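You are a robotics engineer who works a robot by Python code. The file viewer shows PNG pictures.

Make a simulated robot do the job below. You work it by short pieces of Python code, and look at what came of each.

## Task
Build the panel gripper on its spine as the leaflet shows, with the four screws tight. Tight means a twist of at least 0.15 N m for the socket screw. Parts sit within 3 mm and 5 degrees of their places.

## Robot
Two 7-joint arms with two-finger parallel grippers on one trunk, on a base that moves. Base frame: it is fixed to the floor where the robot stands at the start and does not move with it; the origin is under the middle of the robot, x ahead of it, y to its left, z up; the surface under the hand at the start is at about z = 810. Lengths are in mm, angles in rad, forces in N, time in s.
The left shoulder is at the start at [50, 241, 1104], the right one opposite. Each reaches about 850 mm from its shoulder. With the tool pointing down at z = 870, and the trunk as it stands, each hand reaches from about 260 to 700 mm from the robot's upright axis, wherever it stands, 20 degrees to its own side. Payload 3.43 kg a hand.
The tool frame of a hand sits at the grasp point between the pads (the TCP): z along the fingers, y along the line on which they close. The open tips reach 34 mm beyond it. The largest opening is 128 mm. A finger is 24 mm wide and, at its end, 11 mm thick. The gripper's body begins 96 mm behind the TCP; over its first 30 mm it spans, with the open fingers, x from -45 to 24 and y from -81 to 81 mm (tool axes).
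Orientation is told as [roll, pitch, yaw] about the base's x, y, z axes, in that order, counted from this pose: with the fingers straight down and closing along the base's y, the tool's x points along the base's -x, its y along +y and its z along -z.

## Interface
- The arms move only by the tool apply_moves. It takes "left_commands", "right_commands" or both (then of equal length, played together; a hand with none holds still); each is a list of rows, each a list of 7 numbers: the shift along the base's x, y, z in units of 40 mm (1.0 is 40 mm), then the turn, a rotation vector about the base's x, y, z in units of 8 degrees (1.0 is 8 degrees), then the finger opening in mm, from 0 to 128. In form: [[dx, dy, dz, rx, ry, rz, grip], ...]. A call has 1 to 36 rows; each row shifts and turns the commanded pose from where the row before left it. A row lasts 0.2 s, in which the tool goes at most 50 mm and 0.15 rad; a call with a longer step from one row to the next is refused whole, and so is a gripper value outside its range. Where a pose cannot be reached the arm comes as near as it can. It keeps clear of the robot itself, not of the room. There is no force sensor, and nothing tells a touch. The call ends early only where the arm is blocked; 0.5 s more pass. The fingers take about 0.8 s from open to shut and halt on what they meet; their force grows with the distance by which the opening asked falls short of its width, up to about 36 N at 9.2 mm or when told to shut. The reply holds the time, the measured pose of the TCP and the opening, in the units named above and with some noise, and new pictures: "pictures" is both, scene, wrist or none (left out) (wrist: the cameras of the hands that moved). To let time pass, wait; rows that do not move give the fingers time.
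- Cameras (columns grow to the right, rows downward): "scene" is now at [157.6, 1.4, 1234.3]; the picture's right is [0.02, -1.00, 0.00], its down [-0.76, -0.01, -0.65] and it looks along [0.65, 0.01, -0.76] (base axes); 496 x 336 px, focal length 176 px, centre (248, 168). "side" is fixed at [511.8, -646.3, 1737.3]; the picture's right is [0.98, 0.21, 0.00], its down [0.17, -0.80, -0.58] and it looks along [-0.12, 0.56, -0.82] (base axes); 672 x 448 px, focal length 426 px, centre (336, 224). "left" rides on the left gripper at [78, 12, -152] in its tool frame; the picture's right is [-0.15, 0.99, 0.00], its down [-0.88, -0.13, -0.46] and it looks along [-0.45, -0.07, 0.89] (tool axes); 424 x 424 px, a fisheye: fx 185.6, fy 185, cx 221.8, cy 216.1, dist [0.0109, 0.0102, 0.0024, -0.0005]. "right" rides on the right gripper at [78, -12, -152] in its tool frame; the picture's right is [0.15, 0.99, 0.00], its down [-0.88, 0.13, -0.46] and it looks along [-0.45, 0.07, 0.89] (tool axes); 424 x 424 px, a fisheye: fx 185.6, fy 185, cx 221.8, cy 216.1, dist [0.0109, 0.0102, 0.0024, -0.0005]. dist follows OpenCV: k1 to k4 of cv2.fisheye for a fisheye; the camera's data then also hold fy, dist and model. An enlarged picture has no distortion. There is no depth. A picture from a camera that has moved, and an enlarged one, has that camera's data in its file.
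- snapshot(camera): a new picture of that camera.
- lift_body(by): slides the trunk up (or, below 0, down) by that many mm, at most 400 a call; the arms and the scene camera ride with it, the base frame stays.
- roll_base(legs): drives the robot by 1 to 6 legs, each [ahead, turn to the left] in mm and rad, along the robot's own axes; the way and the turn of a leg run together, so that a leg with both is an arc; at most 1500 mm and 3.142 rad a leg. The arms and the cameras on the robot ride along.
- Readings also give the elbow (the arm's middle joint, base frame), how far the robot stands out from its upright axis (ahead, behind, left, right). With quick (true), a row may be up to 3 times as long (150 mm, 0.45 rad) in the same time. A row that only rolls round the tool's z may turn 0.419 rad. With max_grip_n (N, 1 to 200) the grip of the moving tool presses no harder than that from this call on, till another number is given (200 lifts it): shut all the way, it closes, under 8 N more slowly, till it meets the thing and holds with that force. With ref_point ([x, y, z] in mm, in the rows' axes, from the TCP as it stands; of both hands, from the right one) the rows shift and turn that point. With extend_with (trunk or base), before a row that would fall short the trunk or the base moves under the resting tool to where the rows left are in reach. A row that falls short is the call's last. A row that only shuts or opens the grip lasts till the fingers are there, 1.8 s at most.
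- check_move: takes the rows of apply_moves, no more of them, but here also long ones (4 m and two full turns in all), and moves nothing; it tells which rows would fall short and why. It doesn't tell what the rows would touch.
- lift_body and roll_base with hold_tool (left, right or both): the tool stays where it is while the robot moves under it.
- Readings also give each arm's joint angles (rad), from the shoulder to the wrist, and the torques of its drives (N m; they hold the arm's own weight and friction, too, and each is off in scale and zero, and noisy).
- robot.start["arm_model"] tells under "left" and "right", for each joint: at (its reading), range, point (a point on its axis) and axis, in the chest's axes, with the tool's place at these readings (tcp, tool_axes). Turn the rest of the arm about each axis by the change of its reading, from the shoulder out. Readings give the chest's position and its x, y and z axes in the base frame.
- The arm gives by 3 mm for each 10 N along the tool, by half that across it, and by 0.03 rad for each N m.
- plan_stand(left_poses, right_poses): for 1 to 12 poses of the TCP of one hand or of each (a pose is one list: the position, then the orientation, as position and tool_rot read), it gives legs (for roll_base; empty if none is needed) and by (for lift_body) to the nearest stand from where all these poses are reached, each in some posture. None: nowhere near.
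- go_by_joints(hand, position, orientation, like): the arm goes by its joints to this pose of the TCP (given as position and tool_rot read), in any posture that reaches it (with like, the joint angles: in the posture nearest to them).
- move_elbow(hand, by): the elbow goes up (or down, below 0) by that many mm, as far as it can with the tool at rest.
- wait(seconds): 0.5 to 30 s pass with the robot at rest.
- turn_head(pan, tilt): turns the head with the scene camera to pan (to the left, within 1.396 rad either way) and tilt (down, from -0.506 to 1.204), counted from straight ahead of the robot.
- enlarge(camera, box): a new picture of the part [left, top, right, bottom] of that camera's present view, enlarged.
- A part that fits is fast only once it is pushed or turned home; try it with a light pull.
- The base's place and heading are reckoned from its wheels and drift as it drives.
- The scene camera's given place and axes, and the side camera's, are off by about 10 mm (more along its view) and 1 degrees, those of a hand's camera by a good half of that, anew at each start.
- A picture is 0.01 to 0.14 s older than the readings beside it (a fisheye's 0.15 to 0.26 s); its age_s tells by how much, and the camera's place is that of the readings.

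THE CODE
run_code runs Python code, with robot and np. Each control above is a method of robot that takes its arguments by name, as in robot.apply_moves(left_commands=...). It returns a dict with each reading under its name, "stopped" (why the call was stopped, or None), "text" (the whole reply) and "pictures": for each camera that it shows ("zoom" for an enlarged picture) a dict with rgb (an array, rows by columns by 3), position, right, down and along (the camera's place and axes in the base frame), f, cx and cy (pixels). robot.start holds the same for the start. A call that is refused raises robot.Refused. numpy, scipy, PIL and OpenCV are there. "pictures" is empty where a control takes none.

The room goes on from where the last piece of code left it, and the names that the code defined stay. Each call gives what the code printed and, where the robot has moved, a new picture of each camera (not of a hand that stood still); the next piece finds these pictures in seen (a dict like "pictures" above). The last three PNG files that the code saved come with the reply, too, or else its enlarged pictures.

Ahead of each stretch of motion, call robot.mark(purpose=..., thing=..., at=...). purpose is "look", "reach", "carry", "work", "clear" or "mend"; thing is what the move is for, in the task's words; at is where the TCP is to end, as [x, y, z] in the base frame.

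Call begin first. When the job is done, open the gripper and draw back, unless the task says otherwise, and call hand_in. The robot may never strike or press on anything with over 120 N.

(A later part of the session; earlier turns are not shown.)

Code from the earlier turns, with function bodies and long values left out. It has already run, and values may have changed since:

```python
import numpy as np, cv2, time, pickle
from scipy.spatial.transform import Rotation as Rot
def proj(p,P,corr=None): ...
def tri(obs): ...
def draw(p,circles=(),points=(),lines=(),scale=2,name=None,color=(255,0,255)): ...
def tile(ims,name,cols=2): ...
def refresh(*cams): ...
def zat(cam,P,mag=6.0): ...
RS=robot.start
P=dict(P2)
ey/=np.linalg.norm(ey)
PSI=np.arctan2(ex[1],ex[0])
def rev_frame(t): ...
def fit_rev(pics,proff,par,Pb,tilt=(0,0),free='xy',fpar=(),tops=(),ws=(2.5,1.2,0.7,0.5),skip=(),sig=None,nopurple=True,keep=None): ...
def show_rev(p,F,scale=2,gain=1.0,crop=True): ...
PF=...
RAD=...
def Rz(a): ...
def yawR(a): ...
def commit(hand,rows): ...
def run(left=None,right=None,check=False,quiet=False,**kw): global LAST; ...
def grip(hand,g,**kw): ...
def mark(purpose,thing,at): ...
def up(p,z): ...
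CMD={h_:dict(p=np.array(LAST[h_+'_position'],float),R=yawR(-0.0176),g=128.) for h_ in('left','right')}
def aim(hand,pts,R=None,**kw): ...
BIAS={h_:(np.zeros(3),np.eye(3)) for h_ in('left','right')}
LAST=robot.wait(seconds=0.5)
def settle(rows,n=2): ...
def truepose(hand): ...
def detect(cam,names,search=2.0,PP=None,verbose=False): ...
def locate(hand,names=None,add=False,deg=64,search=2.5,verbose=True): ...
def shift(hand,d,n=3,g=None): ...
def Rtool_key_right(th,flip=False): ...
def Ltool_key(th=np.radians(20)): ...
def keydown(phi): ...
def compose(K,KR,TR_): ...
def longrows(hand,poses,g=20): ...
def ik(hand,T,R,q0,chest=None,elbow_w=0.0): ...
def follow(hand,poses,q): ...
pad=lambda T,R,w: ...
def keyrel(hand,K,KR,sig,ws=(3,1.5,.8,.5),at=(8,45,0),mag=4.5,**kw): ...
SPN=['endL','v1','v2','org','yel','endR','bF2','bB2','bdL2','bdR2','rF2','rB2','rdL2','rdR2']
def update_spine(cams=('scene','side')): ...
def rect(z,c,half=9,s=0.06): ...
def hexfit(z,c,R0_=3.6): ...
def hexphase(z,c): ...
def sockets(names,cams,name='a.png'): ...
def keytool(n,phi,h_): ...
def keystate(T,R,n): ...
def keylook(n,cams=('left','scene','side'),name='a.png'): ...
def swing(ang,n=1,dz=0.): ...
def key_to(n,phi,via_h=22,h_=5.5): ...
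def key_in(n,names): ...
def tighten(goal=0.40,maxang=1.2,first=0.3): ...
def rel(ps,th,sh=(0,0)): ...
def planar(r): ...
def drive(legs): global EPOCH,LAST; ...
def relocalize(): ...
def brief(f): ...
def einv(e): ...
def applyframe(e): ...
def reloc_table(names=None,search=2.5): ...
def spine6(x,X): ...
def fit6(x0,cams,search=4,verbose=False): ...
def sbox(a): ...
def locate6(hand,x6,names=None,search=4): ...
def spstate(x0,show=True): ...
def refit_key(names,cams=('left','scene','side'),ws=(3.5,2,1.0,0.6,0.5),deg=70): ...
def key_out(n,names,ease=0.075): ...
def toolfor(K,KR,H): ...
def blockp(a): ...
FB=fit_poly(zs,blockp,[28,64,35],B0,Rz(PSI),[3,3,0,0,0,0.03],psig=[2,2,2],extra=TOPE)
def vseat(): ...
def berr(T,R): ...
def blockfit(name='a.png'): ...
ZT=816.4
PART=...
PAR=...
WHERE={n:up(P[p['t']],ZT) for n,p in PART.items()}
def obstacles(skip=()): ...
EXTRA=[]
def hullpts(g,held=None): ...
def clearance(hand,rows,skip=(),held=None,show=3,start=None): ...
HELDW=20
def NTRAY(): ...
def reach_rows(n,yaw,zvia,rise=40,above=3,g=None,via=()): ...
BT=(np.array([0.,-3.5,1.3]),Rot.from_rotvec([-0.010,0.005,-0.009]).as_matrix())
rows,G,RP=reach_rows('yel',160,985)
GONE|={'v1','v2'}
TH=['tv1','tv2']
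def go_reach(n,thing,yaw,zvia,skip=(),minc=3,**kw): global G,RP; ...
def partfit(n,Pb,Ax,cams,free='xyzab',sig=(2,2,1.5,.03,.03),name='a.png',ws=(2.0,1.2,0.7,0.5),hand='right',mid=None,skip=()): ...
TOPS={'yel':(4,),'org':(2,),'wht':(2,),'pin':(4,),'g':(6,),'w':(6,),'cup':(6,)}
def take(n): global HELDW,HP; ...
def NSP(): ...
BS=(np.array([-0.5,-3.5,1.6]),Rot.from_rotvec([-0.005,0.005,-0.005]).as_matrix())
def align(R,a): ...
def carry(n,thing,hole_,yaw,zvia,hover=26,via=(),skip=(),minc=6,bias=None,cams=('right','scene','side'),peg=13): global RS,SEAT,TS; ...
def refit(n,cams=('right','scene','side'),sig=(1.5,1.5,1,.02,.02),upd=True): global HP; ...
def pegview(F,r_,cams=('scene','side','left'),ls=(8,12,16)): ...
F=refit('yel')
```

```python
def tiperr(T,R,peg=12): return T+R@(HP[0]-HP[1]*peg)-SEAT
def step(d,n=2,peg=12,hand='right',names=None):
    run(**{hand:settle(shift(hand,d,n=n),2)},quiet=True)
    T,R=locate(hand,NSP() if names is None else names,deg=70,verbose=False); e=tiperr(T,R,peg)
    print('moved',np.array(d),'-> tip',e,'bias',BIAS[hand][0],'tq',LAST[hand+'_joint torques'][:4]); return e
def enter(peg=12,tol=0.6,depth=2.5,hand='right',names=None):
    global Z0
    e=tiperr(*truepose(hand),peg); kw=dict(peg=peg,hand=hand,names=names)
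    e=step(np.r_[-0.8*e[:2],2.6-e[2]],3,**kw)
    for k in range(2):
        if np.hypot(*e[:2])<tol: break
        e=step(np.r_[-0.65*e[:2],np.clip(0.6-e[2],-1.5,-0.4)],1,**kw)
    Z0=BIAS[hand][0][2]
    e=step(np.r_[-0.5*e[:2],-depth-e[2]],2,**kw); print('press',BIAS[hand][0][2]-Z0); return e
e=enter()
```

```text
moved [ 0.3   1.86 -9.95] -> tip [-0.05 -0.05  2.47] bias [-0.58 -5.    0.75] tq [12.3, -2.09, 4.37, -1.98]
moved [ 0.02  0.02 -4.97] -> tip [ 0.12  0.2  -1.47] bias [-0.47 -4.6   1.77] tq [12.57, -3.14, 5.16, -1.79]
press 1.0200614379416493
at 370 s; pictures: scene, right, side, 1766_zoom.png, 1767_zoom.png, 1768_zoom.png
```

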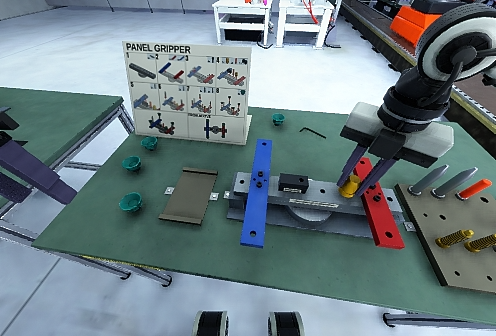

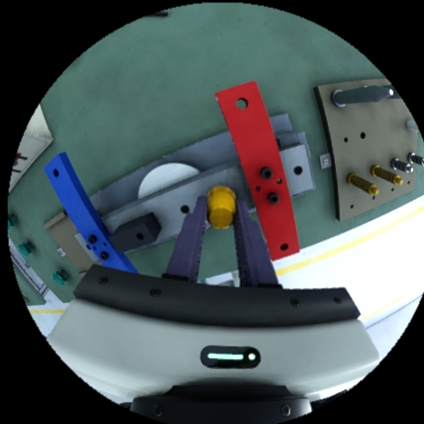

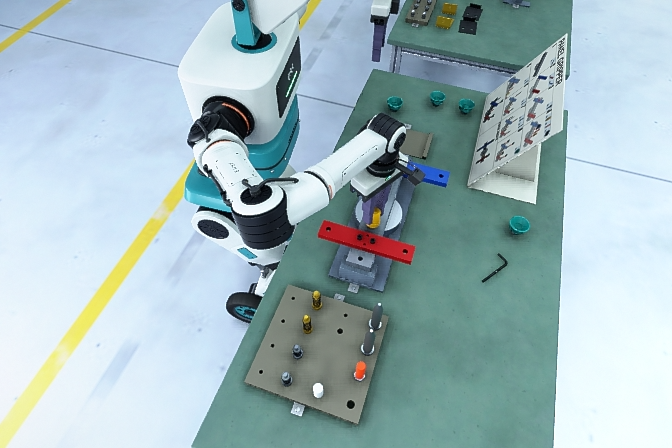

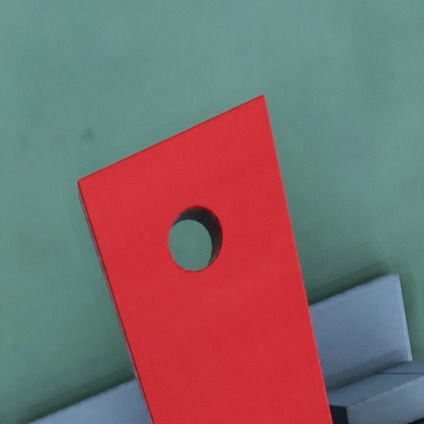

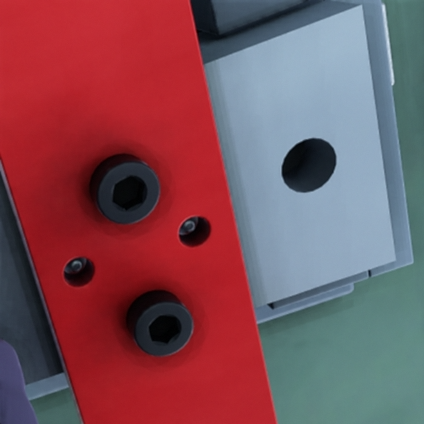

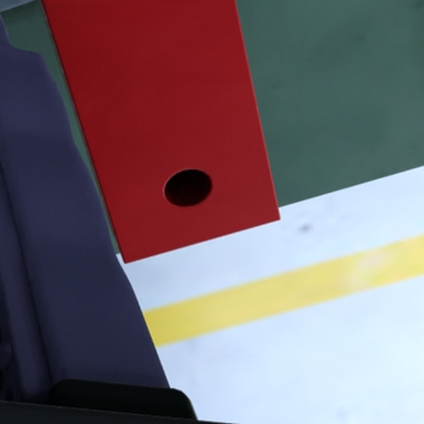

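```python
def home(n,thing,e,peg=12,over=5.0,pull=2.5,cams=('right','scene','side'),hand='right',names=None):
    mark('work',thing,TS); zf=min(BIAS[hand][0][2],Z0+0.8)
    e=step([0,0,-(peg+e[2])-over-(BIAS[hand][0][2]-zf)*0],4,peg,hand,names); pr=BIAS[hand][0][2]-zf
    T,R=truepose(hand); F=partfit(n,T+R@HP[0],R@HP[1],cams,sig=(1.5,1.5,2.5,.02,.02),hand=hand)
    print('PRESSED',round(pr,1),'mm; base',F['P']-SEAT,'tilt',F['Ax'][:2]*1000,F['n'],F['N'])
    if F['P'][2]-SEAT[2]>0.7: print('NOT DOWN'); return F
    e2=step([0,0,pr+pull],2,peg,hand,names); T,R=truepose(hand)
    F2=partfit(n,F['P']+[0,0,e2[2]-e[2]],F['Ax'],cams,sig=(1.5,1.5,2.5,.02,.02),hand=hand)
    print('PULLED',round(BIAS[hand][0][2]-zf,1),'mm; hand rose',round(e2[2]-e[2],2),'base',F2['P']-SEAT,'tilt',F2['Ax'][:2]*1000,F2['n'],F2['N']); return F2
F=home('yel','yellow sensor',e)
```

```text
moved [  0.     0.   -15.53] -> tip [ -0.07  -0.32 -12.56] bias [-0.77 -5.31  6.21] tq [8.72, -4.8, 3.49, -0.57]
PRESSED 4.7 mm; base [-0.07  0.06 -0.15] tilt [2.22 1.17] [84, 57, 49] [87, 61, 49]
moved [0.   0.   7.16] -> tip [ -0.09  -0.36 -12.55] bias [-0.69 -5.3  -0.94] tq [14.11, -3.46, 6.37, -2.26]
PULLED -2.5 mm; hand rose 0.01 base [-0.05  0.08 -0.14] tilt [3.67 0.34] [85, 59, 48] [89, 61, 49]
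at 372 s; pictures: scene, right, side, a.png
```

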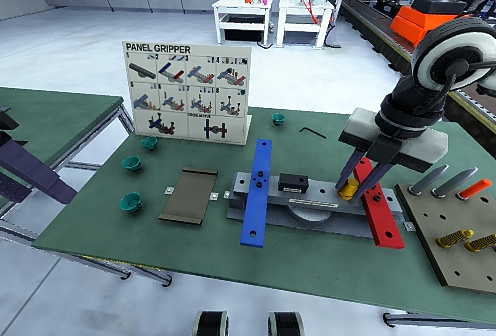

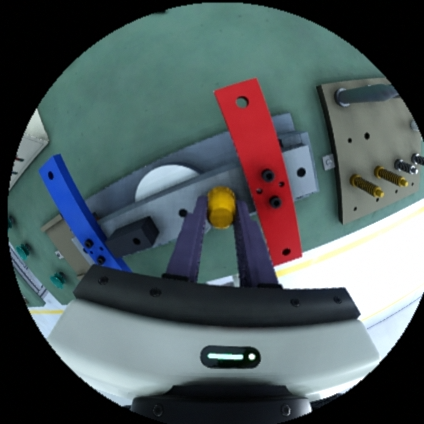

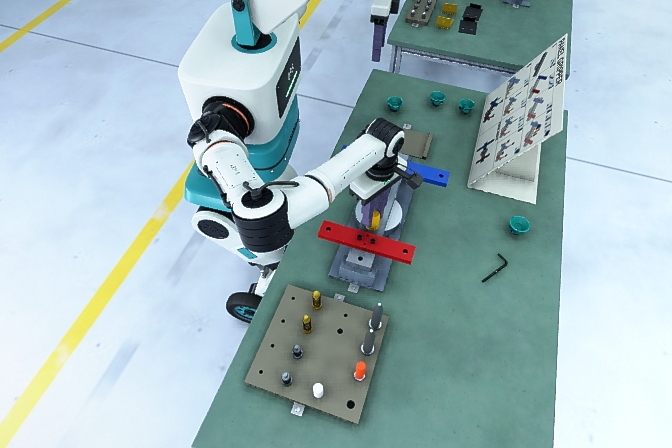

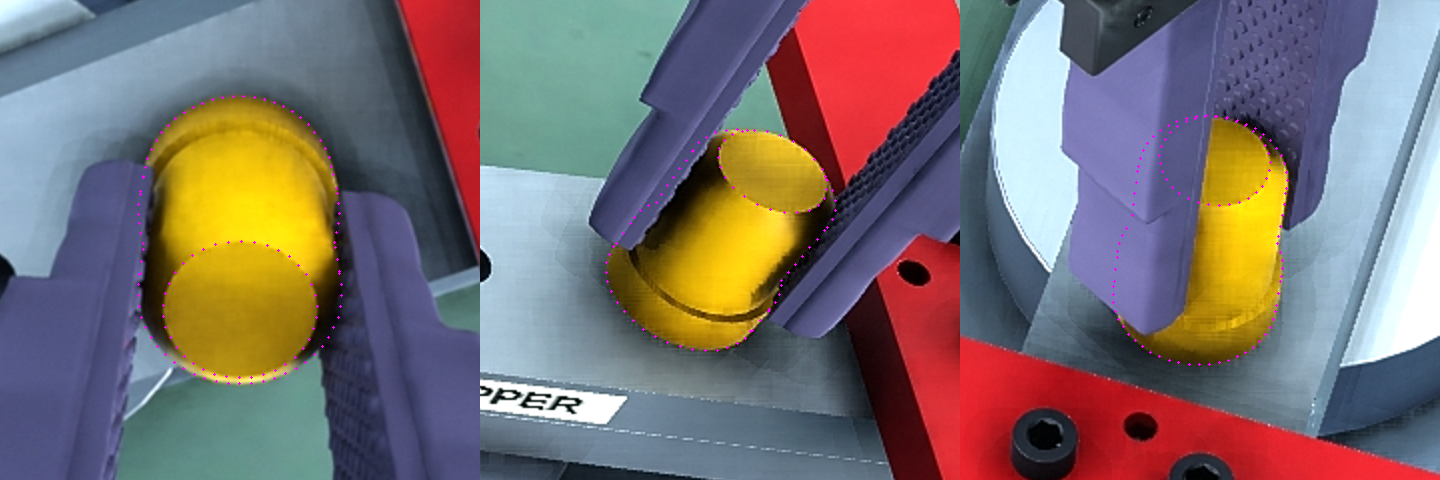

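```python
def leave(n,thing,hole_,g=None,rt=None):
    WHERE[n]=SEAT.copy(); GONE.add(hole_)
    nm='t_'+n; P[nm]=up(P[PART[n]['t']],ZT); RAD[nm]=RAD[hole_]+0.4 if rt is None else rt; TH.append(nm)
    mark('clear',thing,CMD['right']['p']+[0,0,50]); grip('right',PART[n]['w']+14 if g is None else g); BIAS['right']=BT
leave('yel','yellow sensor','yel')
BT=(np.array([0.8,-4.2,1.3]),Rot.from_rotvec([-0.004,0.005,-0.008]).as_matrix()); BIAS['right']=BT
go_reach('org','orange sensor',150,990,skip=('yel',))
```

```text
t=373.0 right at [486.8 -20.6 931.8] rot [0.008, 0.0, 2.532] err [ 1.17 -3.53  2.06] mrad [-3.  9. -4.] w=44.3 chestz=1104.1 
rows 13 clearance [('pin2', (5.2, 10)), ('red', (8.1, 0)), ('sRf', (19.9, 1))]
t=376.0 right at [ 519.5 -374.4  924. ] rot [0.004, -0.005, 2.618] err [-0.72 -4.8  -0.1 ] mrad [-5. 11. -8.] w=36.5 chestz=1103.6 
[2.07, 1.358, -2.007, 1.33, -1.485, 1.653, 0.492]
pnp ('right', 376.0) 6 [-0.2  -0.2   0.54 -0.04  0.93 -0.89] sd [0.06 0.06 0.08] rms px 0.2
true [ 518.93 -373.62  925.05] [  0.2   -0.26 149.9 ] bias [-1.29 -4.02  0.95] [-4.7 10.7 -9.7]
off [ -1.9    0.89 -26.65]
at 376 s; pictures: scene, right, side, 1807_zoom.png, 1808_zoom.png, 1809_zoom.png
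```

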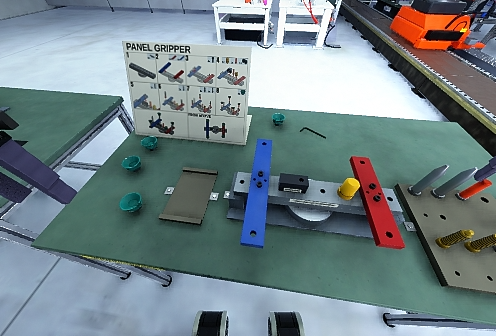

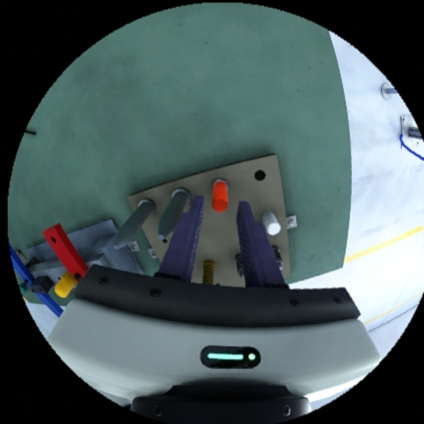

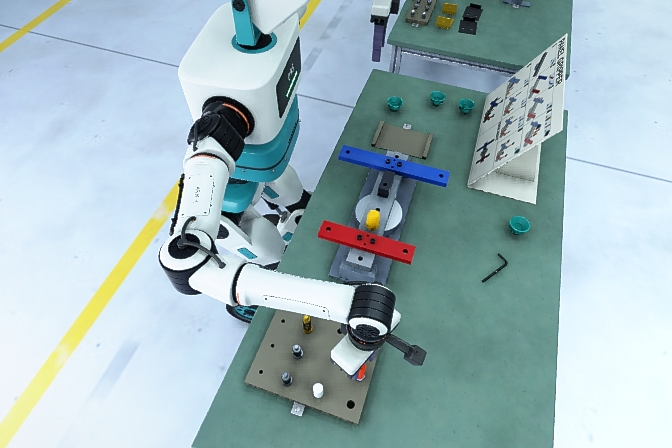

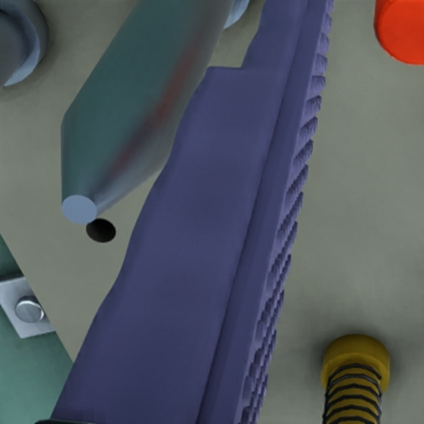

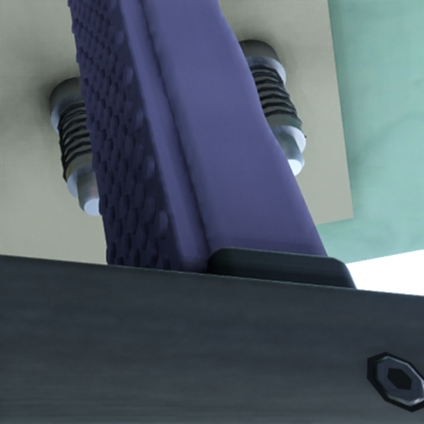

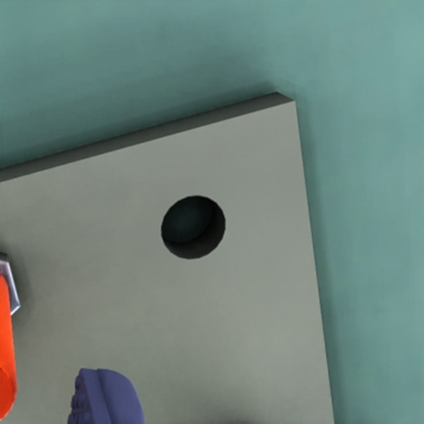

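```python
take('org')
BS=(np.array([-0.6,-4.3,1.3]),Rot.from_rotvec([-0.003,0.006,-0.008]).as_matrix())
carry('org','orange sensor','org',150,1045)
F=refit('org'); pegview(F,5.9)
```

```text
t=377.8 right at [ 522.2 -374.9  898.4] rot [-0.001, 0.001, 2.615] err [-0.12 -5.12  0.95] mrad [ -4.   9. -13.] w=16.7 chestz=1103.6 
pnp ('right', 377.8) 4 [-0.65  0.82  0.26  0.19 -0.49 -0.18] sd [0.06 0.05 0.07] rms px 0.17
true [ 522.9  -373.11  898.56] [ -0.02   0.22 149.89] bias [ 0.58 -3.33  1.11] [ -6.4   7.2 -11.7]
in hand [-1.45  0.38 82.16] [   3.9    -0.34 -999.99] [0.72 0.96 0.  ] [36] [51] [0.81]
rows 19 clearance [('yel', (13.8, 16)), ('pin2', (14.4, 6)), ('pin1', (21.3, 9))]
t=382.1 right at [498.8  27.1 984.8] rot [-0.003, 0.001, 2.615] err [ 4.3  -2.51  2.38] mrad [  1.   7. -11.] w=16.4 chestz=1103.7 
[2.142, 0.733, -1.883, 1.922, -1.154, 1.51, 1.651] [13.75, -1.25, 4.77, -2.16, -0.01, -0.02, -0.03]
pnp ('right', 382.1) 10 [-1.12  0.6   1.13  0.68  2.25 -2.33] sd [0.1  0.12 0.07] rms px 0.15
true [497.69  27.29 985.1 ] [ -0.06   0.23 149.84] bias [ 3.19 -2.32  2.67] [ -2.4   5.5 -10.8]
slip [ 0.15 -0.02 -0.27] [-0.15 -5.22  0.01] [36, 42, 28] [54, 55, 35] [0.44, 0.36, 0.4]
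in hand [-1.3   0.36 81.89] base err [ 3.97  1.97 27.64] tilt [1.97 3.99]
pnp ('right', 382.1) 10 [-1.09  0.56  1.14  0.91  2.63 -2.36] sd [0.1  0.12 0.07] rms px 0.16
true [497.71  27.25 985.11] [ -0.07   0.21 149.84] bias [ 3.21 -2.37  2.68] [ -2.2   5.9 -10.8]
slip [ 0.01 -0.04  0.03] [ 0.07 -0.21  0.  ] [38, 45, 25] [54, 58, 36] [0.48, 0.39, 0.37]
in hand [-1.3   0.32 81.92] base err [ 3.99  1.98 27.62] tilt [2.51 3.91]
at 382 s; pictures: scene, right, side, a.png, b.png
```

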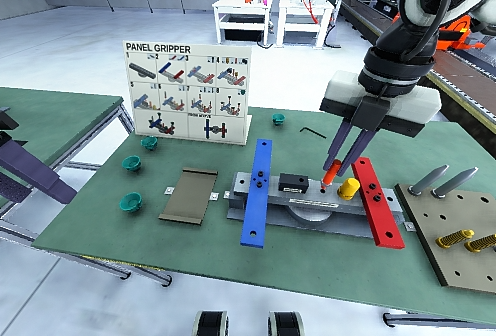

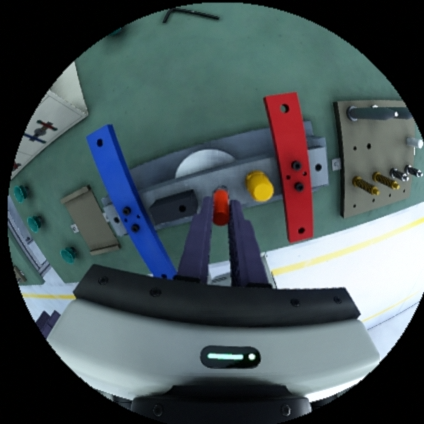

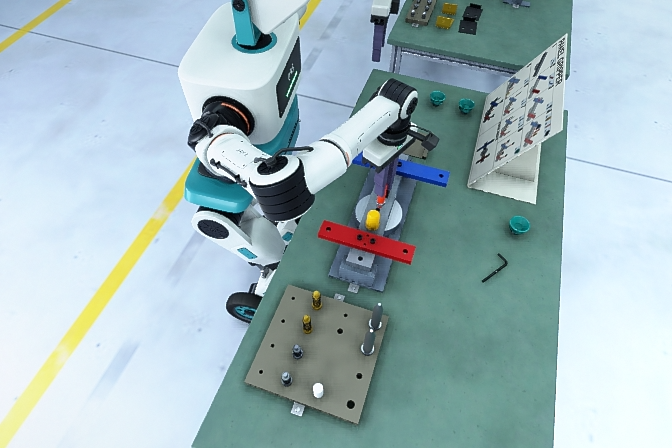

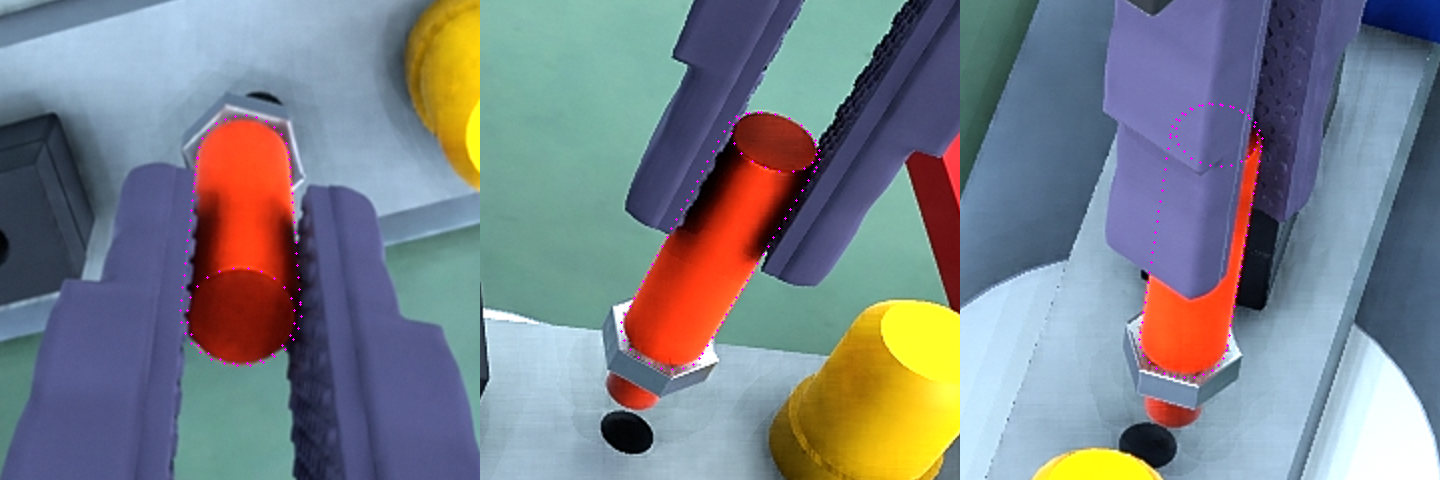

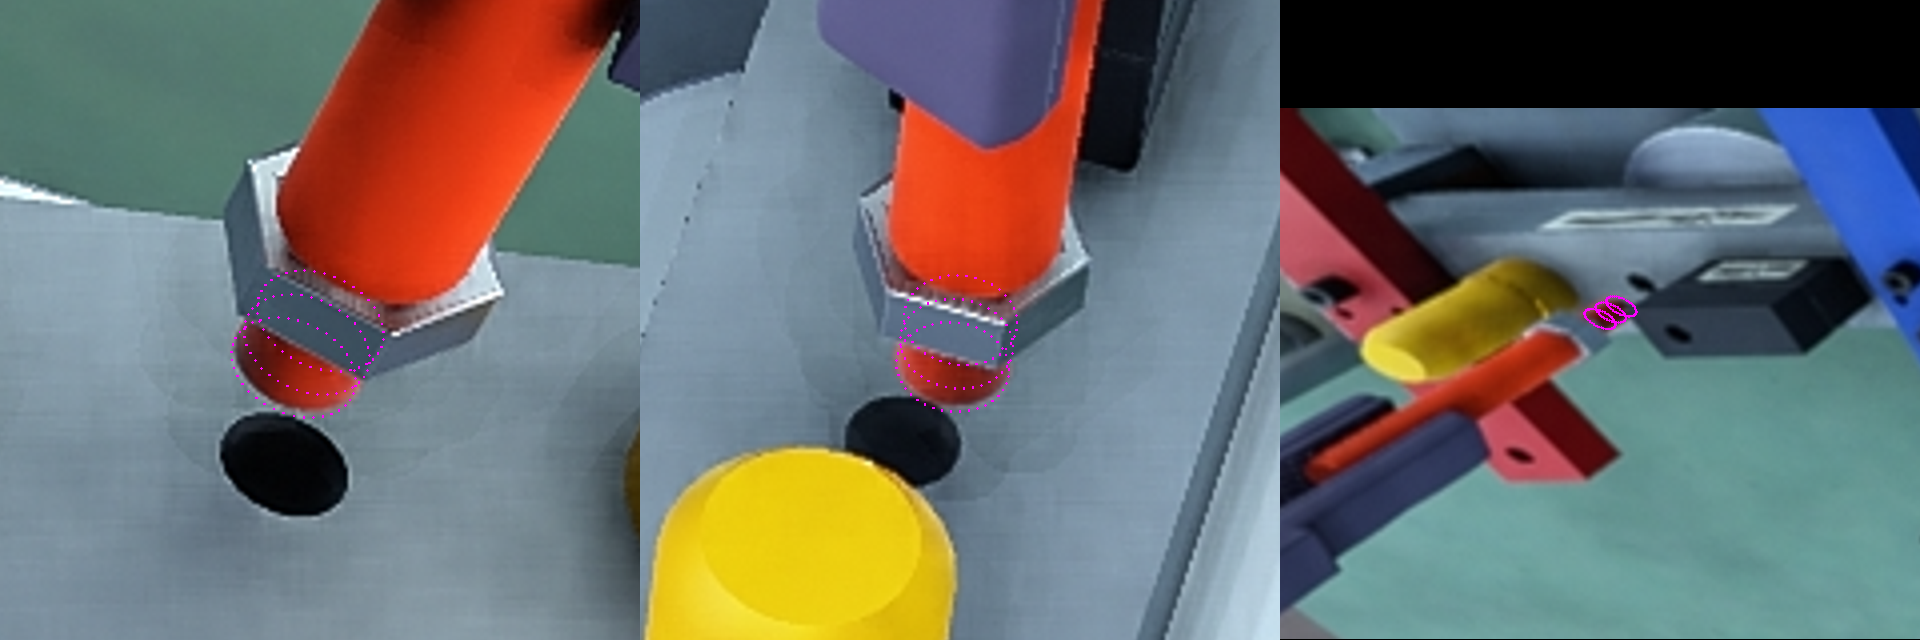

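```python
e=enter(peg=16)
```

```text
moved [-3.16 -1.53 -9.02] -> tip [-1.39 -1.32  1.54] bias [ 1.02 -4.06  1.62] tq [12.87, -1.21, 4.53, -1.67]
moved [ 0.9   0.86 -0.94] -> tip [-0.6  -0.37  0.05] bias [ 0.91 -3.86  1.07] tq [13.72, -1.74, 4.53, -1.94]
moved [ 0.39  0.24 -0.4 ] -> tip [-0.4  -0.35 -0.1 ] bias [ 0.68 -4.17  1.32] tq [13.16, -1.82, 4.69, -1.95]
moved [ 0.2   0.18 -2.4 ] -> tip [-0.14  0.08 -2.39] bias [ 0.62 -3.58  1.44] tq [13.38, -2.05, 4.58, -1.7]
press 0.11432694096322393
at 386 s; pictures: scene, right, side, 1892_zoom.png, 1893_zoom.png, 1894_zoom.png
```

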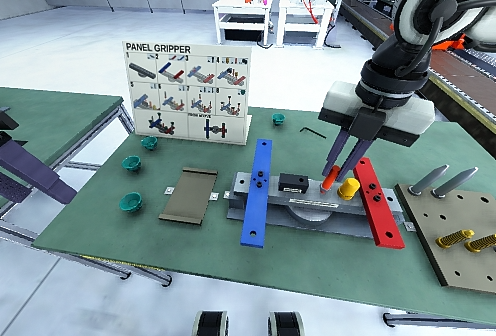

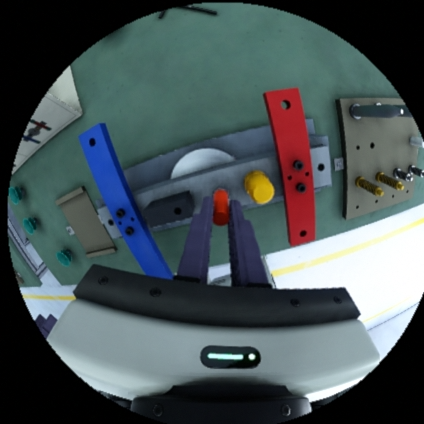

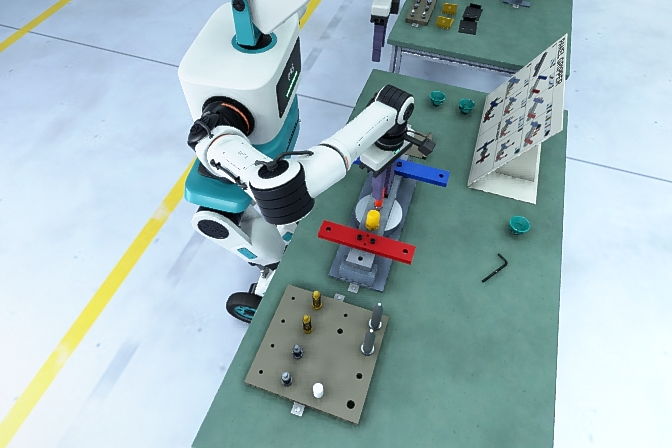

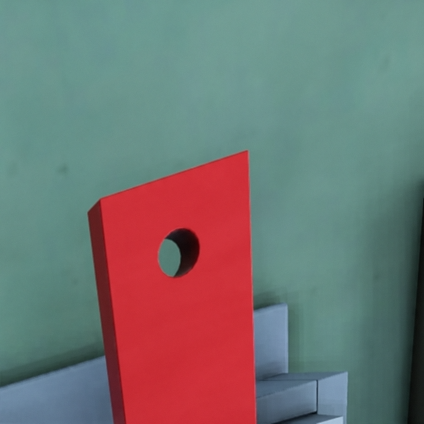

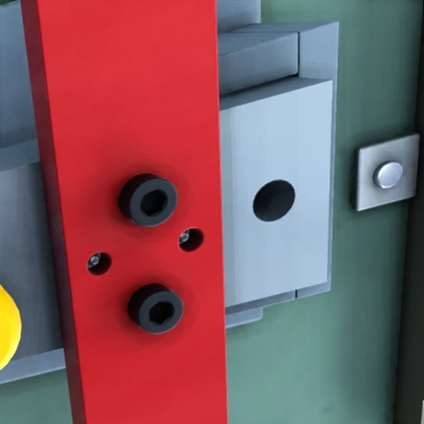

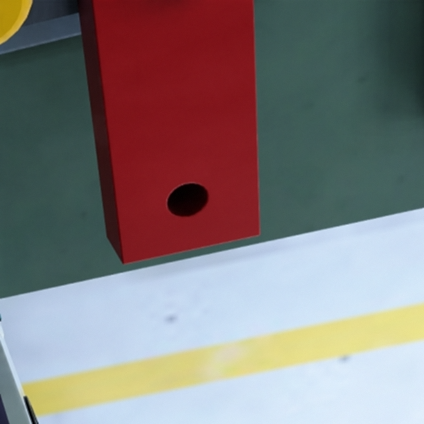

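```python
F=home('org','orange sensor',e,peg=16)
```

```text
moved [  0.     0.   -18.61] -> tip [  0.02  -0.28 -15.94] bias [ 0.63 -4.08  6.5 ] tq [8.76, -2.48, 2.59, -0.72]
PRESSED 5.1 mm; base [ 0.12 -0.08  0.36] tilt [-1.77  3.48] [38, 45, 25] [52, 58, 34]
moved [0.   0.   7.56] -> tip [ -0.04  -0.27 -15.95] bias [ 0.74 -4.19 -1.07] tq [15.44, -2.08, 5.72, -3.2]
PULLED -2.5 mm; hand rose -0.0 base [ 0.1  -0.04  0.3 ] tilt [0.77 1.3 ] [34, 45, 26] [51, 57, 35]
at 388 s; pictures: scene, right, side, a.png
```

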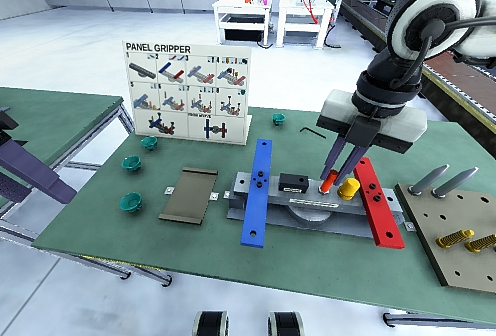

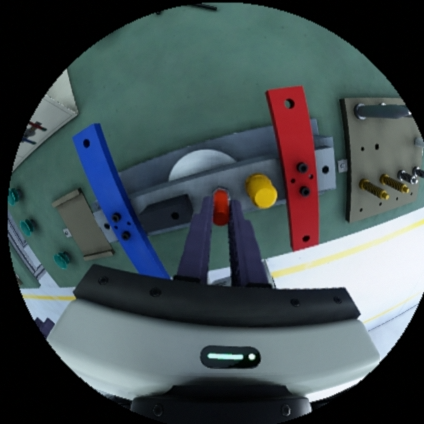

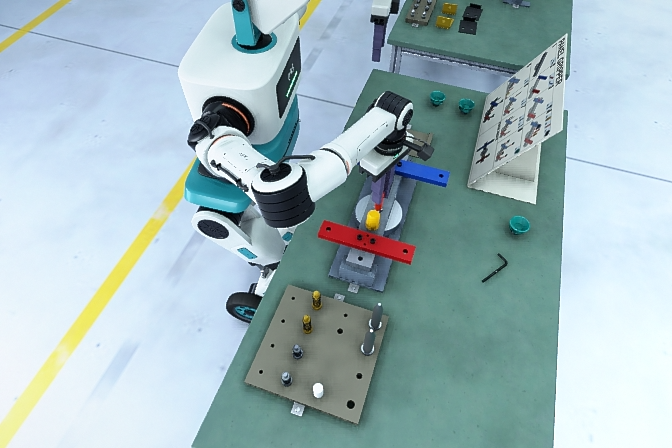

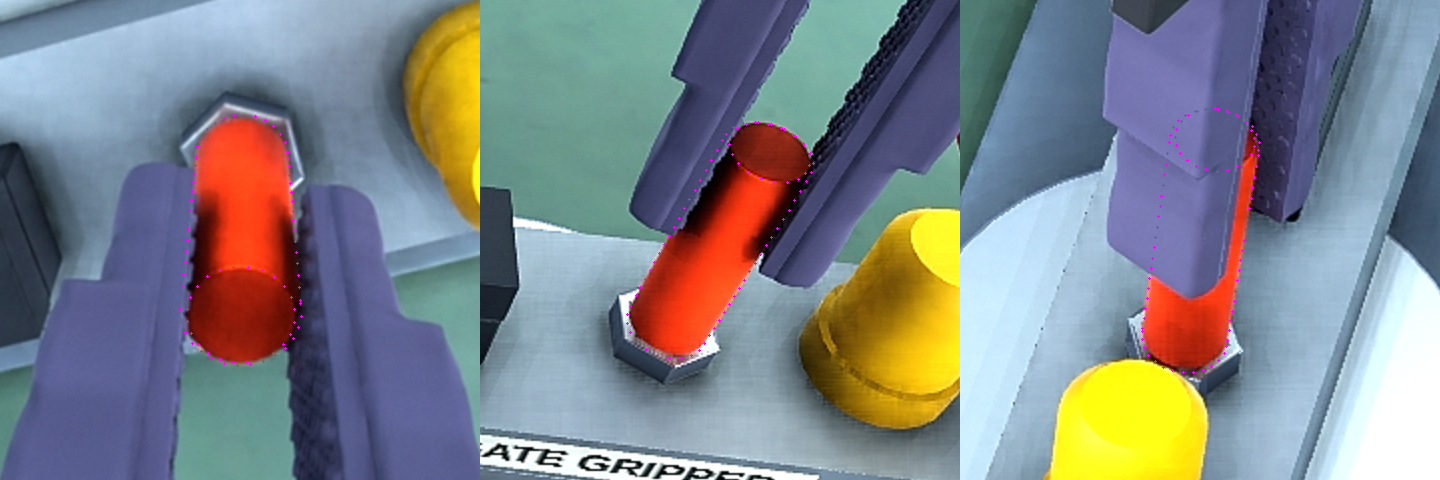

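```python
P['vacS']=vseat()[0]+Rz(PSI)@[0,-16.1,33.9]; RAD['vacS']=5.3
refresh('scene'); obs=[]
for c in('right','scene'):
    det,cv=detect(c,['vacS'],search=1.5,verbose=True); obs+=[(z,d['uv']) for n,z,d in det]
X,res=tri(obs); print(X-P['vacS'],res); P['vacS']=X; SPN.append('vacS')
RB_={'yel':15.3,'org':9.2,'wht':10,'pin':10.6,'g':9.2,'w':9.2}
def obstacles(skip=()):
    O=[]
    for n in PART:
        if n not in skip: O+=[(n,*WHERE[n][:2],RB_[PART[n]['k']],WHERE[n][2]+PART[n]['top']),(n,*WHERE[n][:2],PART[n]['r'],WHERE[n][2]+13)]
    for n in('sLb','sLf','sRb','sRf'): O.append((n,*P[n][:2],7,899.5))
    if 'block' not in skip:
        for s in(-18,0,18): O.append(('block',*(vseat()[0]+ey*s)[:2],17,910))
    for a,b,nm in(('bF2','bB2','blue'),('rF2','rB2','red')):
        if nm not in skip:
            for s in np.linspace(0,1,12): O.append((nm,*(P[a]*(1-s)+P[b]*s)[:2],24,891.4))
    return O+[o for o in EXTRA if o[0] not in skip]
leave('org','orange sensor','org',g=36)
BT=(np.array([0.2,-3.8,1.2]),Rot.from_rotvec([-0.005,0.007,-0.009]).as_matrix()); BIAS['right']=BT
for zv,rs in((1005,15),(1012,22),(1020,25)):
    rows,G,RP=reach_rows('wht',160,zv,rise=rs); clearance('right',rows,skip=('wht',))
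```

```text
right vacS [-0.19  0.19] 5.23 67 2.53 True
scene vacS [0.09 0.03] 5.34 72 3.19 True
[-0.1   0.1   0.23] [0.02 0.02]
t=388.6 right at [494.2  24.6 960.7] rot [-0.002, 0.003, 2.617] err [ 1.37 -4.76  2.09] mrad [-1.  6. -9.] w=36.6 chestz=1103.8 
rows 17 clearance [('yel', (4.9, 0)), ('org', (8.5, 0)), ('block', (18.1, 0))]
rows 17 clearance [('yel', (4.9, 0)), ('org', (8.5, 0)), ('block', (18.1, 0))]
rows 17 clearance [('yel', (5.0, 0)), ('org', (8.5, 1)), ('block', (18.2, 0))]
at 389 s; pictures: scene, right, side, 1926_zoom.png, 1927_zoom.png
```

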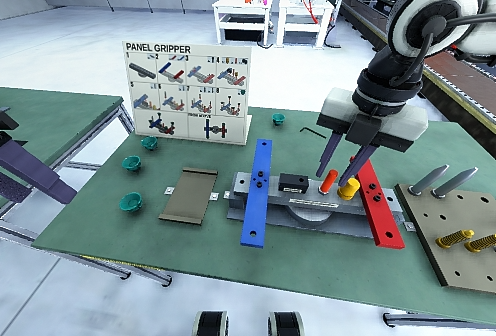

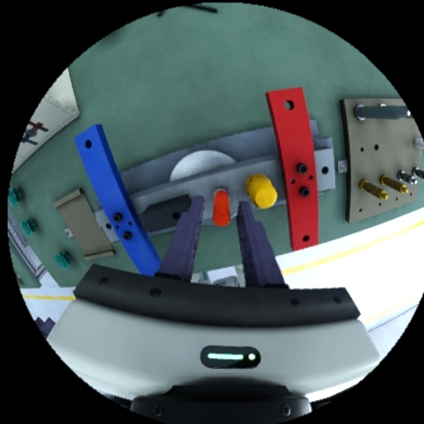

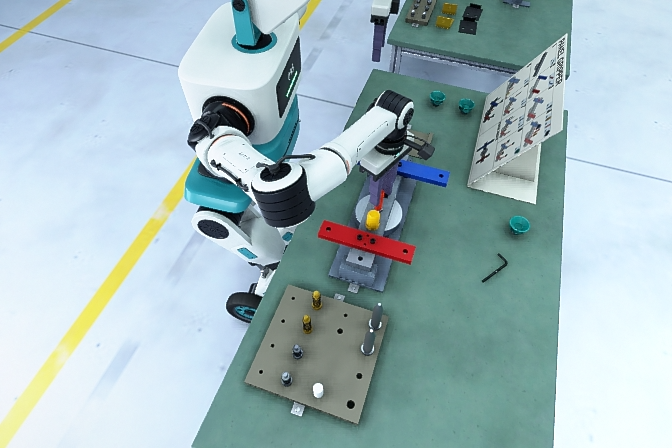

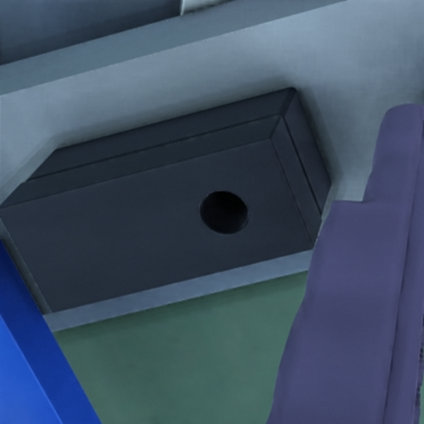

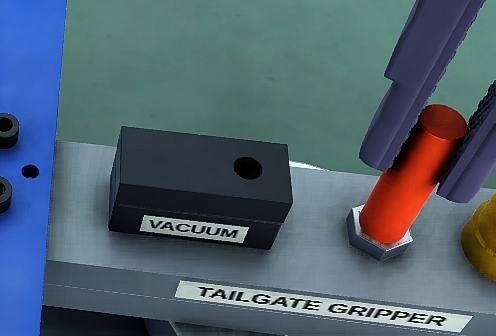

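```python
go_reach('wht','white silencer',160,1018,rise=22)
```

```text
rows 17 clearance [('yel', (5.0, 0)), ('org', (8.5, 1)), ('block', (18.2, 0))]
t=392.6 right at [ 444.4 -423.8  893.5] rot [0.001, -0.003, 2.8] err [ 0.24 -2.71  1.3 ] mrad [-5. 10. -2.] w=38.5 chestz=1104.2 
[2.0, 1.614, -1.899, 1.436, -1.604, 1.67, 0.182]
pnp ('right', 392.6) 7 [ -0.02   0.31   1.13  -1.15  -0.23 -12.23] sd [0.06 0.07 0.07] rms px 0.33
true [ 443.95 -424.08  893.67] [  0.04   0.05 159.71] bias [-0.21 -2.99  1.47] [ -5.9   6.4 -14. ]
off [ -0.66  -0.62 -27.27]
at 393 s; pictures: scene, right, side, 1937_zoom.png, 1938_zoom.png, 1939_zoom.png
```

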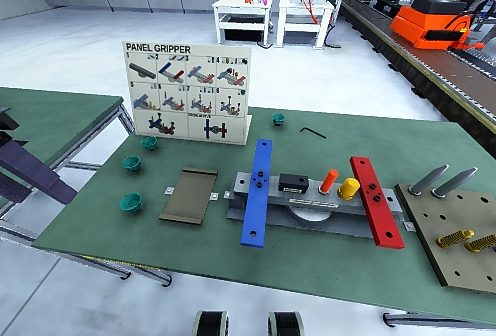

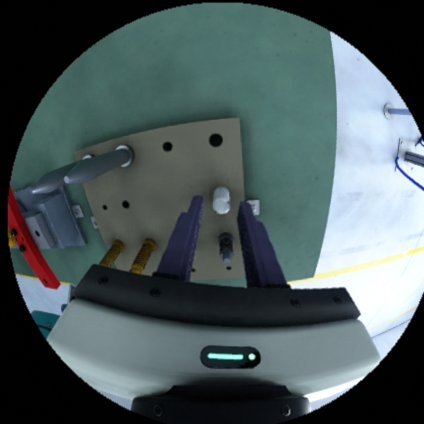

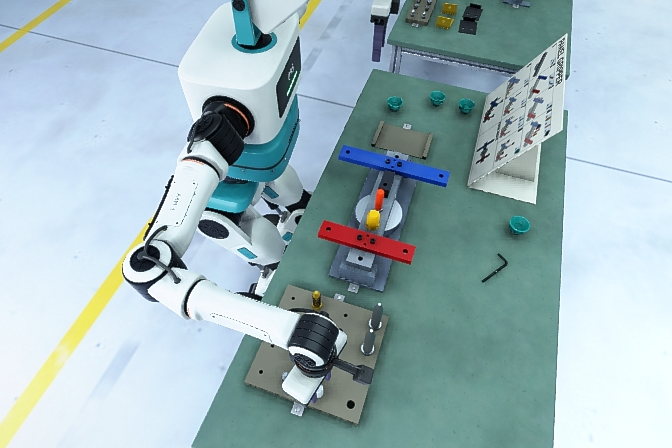

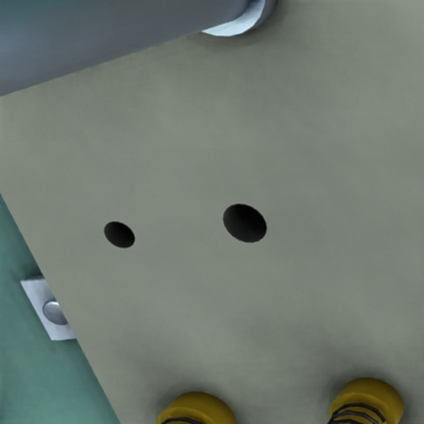

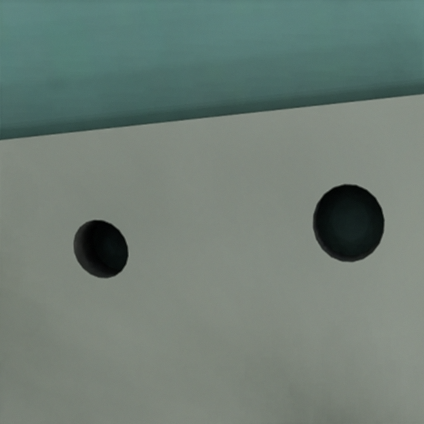

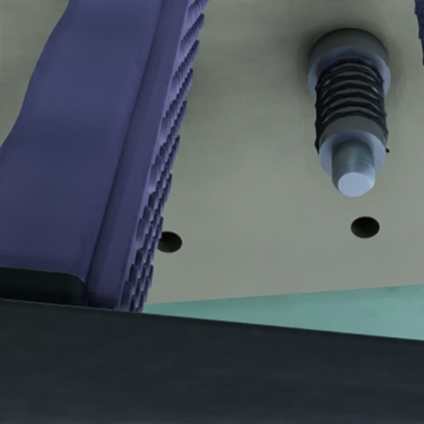

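```python
take('wht')
BS=(np.array([0.2,-3.6,1.5]),Rot.from_rotvec([-0.003,0.006,-0.008]).as_matrix())
carry('wht','white silencer','vacS',165,1034,peg=16)
F=refit('wht'); pegview(F,4.9)
```

```text
t=394.3 right at [ 446.9 -425.8  867.4] rot [0.001, -0.005, 2.799] err [ 2.33 -3.9   2.47] mrad [-5. 11. -7.] w=18.3 chestz=1104.2 
pnp ('right', 394.3) 7 [ 0.25  0.66  0.79 -0.27  1.81 -1.78] sd [0.08 0.05 0.1 ] rms px 0.18
true [ 446.59 -425.81  867.06] [  0.1   -0.15 160.22] bias [ 2.02 -3.92  2.13] [ -6.6   9.5 -10.2]
in hand [-2.56  0.22 50.66] [  -2.69    1.73 -999.99] [-0.41 -0.31  0.  ] [36] [70] [1.15]
rows 22 clearance [('block', (9.7, 21)), ('org', (18.2, 18)), ('yel', (43.4, 18))]
t=399.7 right at [504.1  80.5 986. ] rot [0.005, -0.007, 2.882] err [ 2.09 -5.83  1.15] mrad [-5. 11. -6.] w=18.3 chestz=1103.6 
[2.236, 0.52, -2.009, 1.829, -1.025, 1.384, 1.4] [13.49, -1.43, 4.27, -2.91, -0.11, -0.07, 0.03]
pnp ('right', 399.7) 10 [-1.12  0.05  0.62 -0.56  0.71 -1.34] sd [0.1  0.13 0.07] rms px 0.21
true [503.22  81.15 986.08] [  0.24  -0.29 165.04] bias [ 1.21 -5.18  1.23] [-4.7  8.9 -7.3]
slip [ 0.66 -0.13 -0.68] [ -9.76 -14.41   0.15] [42, 36, 4] [64, 50, 7] [0.64, 0.69, 1.02]
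in hand [-1.9   0.1  49.98] base err [ 1.54 -1.71 26.42] tilt [-2.85 18.12]
pnp ('right', 399.7) 10 [-1.04  0.11  0.64 -0.98  1.42 -1.43] sd [0.1  0.13 0.07] rms px 0.21
true [503.31  81.21 986.1 ] [  0.27  -0.32 165.03] bias [ 1.3  -5.12  1.24] [-5.1  9.6 -7.4]
slip [-0.02  0.09 -0.05] [-0.46 -1.91  0.03] [46, 36, 5] [67, 52, 6] [0.59, 0.58, 0.66]
in hand [-1.92  0.19 49.93] base err [ 1.55 -1.76 26.48] tilt [-2.09 20.5 ]
at 400 s; pictures: scene, right, side, a.png, b.png
```

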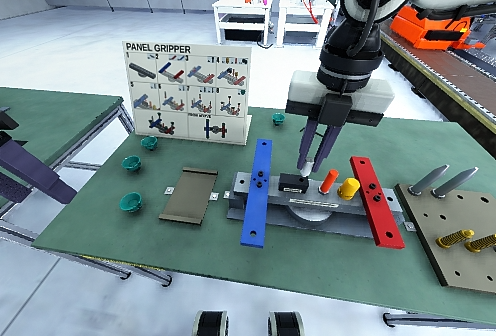

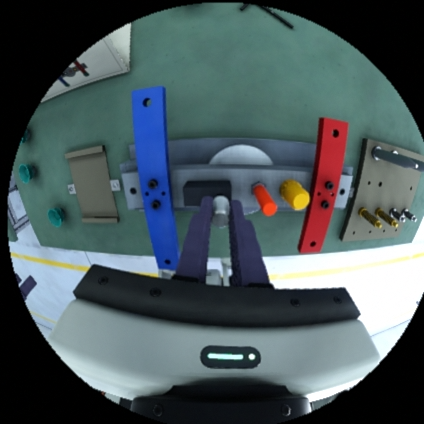

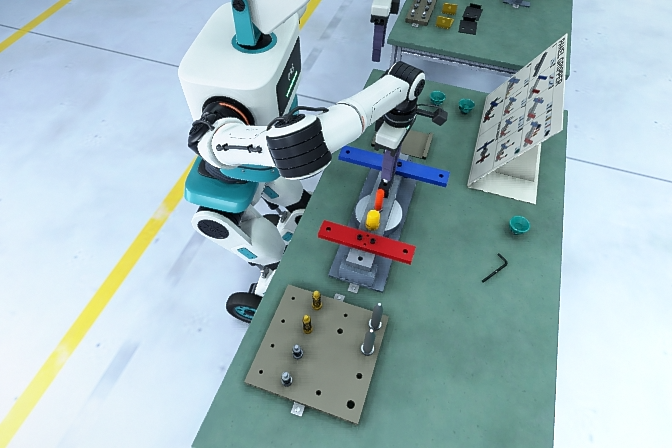

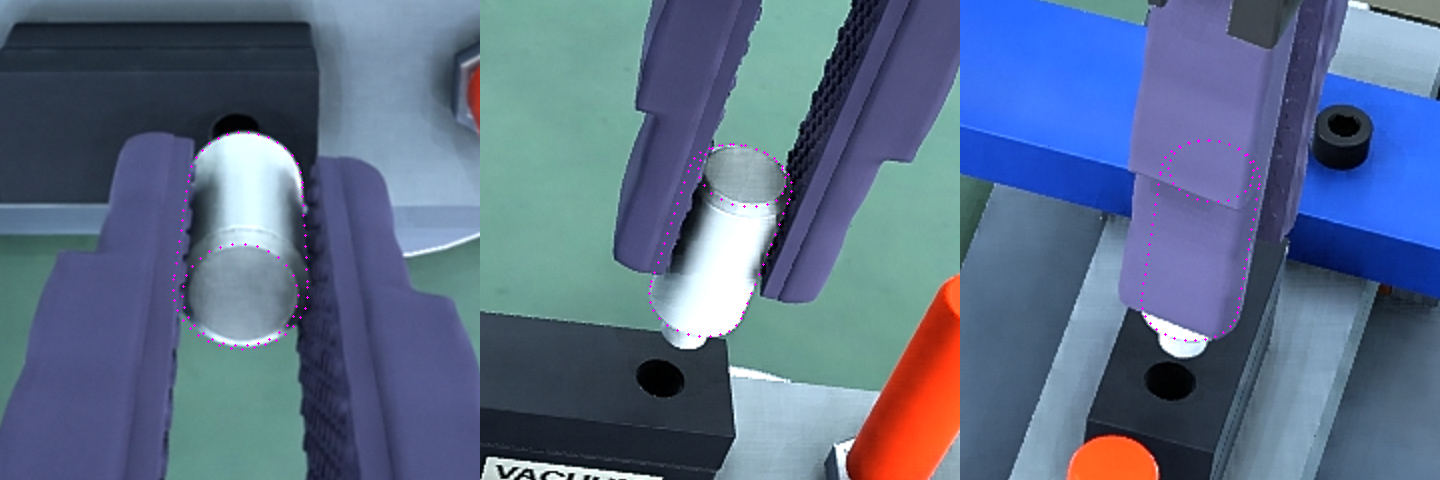

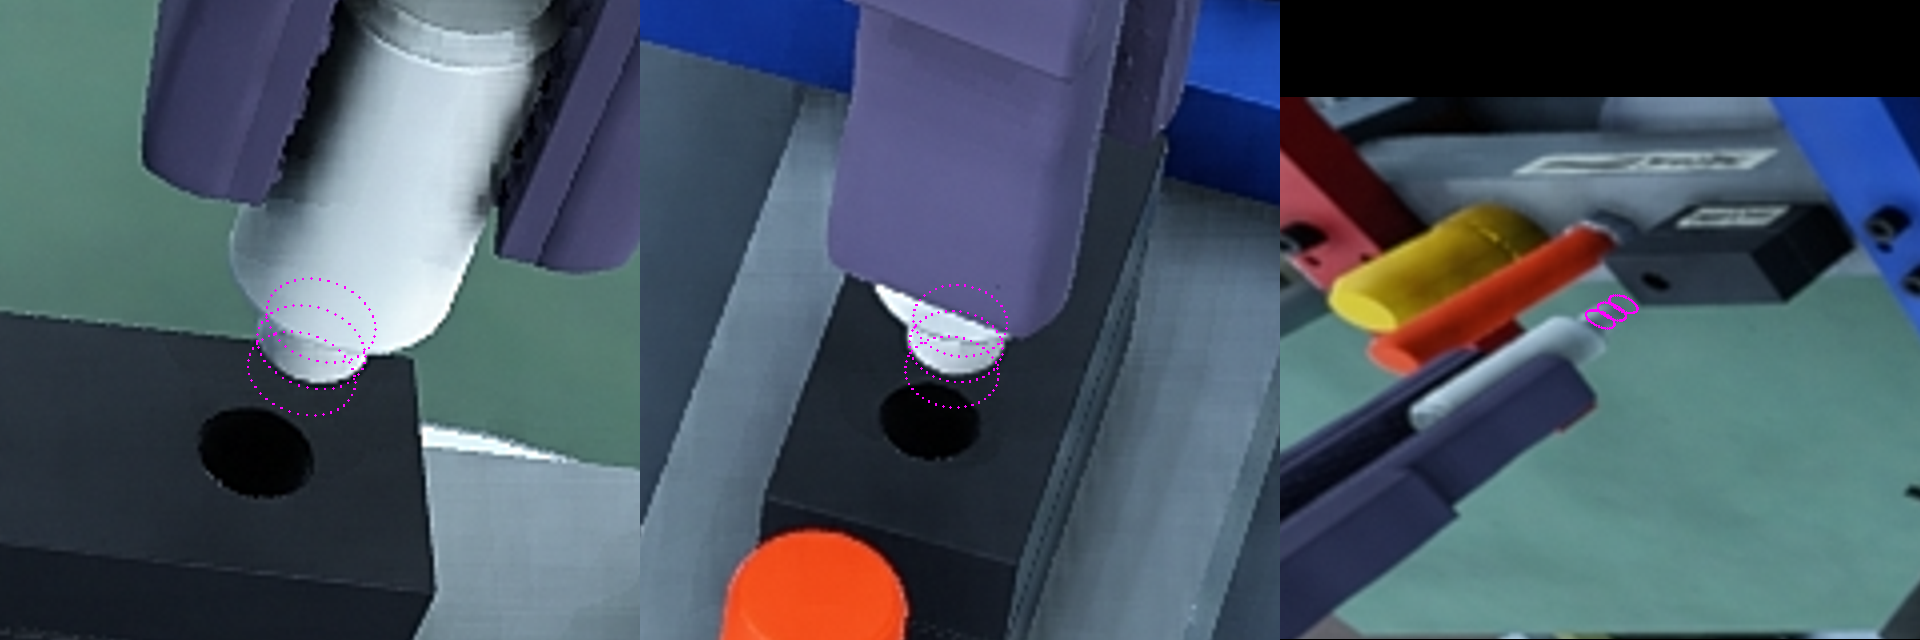

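```python
PF['wht']=(lambda a:[[4.3,-a[0]],[5.0,-a[0]+0.7],[5.0,0],[a[1],0],[a[1],a[2]],[a[3],a[2]],[a[3],a[4]]],)
PAR['wht']=np.array([12,10,36,8.8,40.]); TOPS['wht']=(6,)
T,R=truepose('right'); Pb=T+R@HP[0]; Ax=-R[:,2]
pics=[zat(c,Pb+Ax*14,m) for c,m in(('right',4),('scene',6),('side',6))]
F=fit_rev(pics,PF['wht'][0],PAR['wht'],Pb,tilt=(-Ax[1],Ax[0]),free='xyzab',fpar=(0,1,2,3,4),tops=(6,),sig=(1,1,.7,.008,.008),ws=(1.5,1.0,0.7,0.5))
print(F['P']-Pb,F['tilt']*1000,F['par'],F['n'],F['N'],F['rms']); tile([show_rev(p,F,2,1.0) for p in pics],'a.png',3)
F['Ax']=rev_frame(F['tilt'])[:,2]
print(R.T@(F['P']-T),R.T@F['Ax']*1000,'tip',F['P']-F['Ax']*F['par'][0]-SEAT,tiperr(T,R))
```

```text
[-0.05  0.06 -0.17] [-5.7   5.12] [11.34  9.94 38.07  7.96 39.97] [71, 55, 10] [77, 63, 10] [0.26, 0.34, 0.34]
[-1.98  0.14 50.1 ] [   -2.12    -2.14 -1000.  ] tip [ 1.44 -1.76 14.97] [ 1.57 -2.   14.48]
at 400 s; pictures: a.png
```

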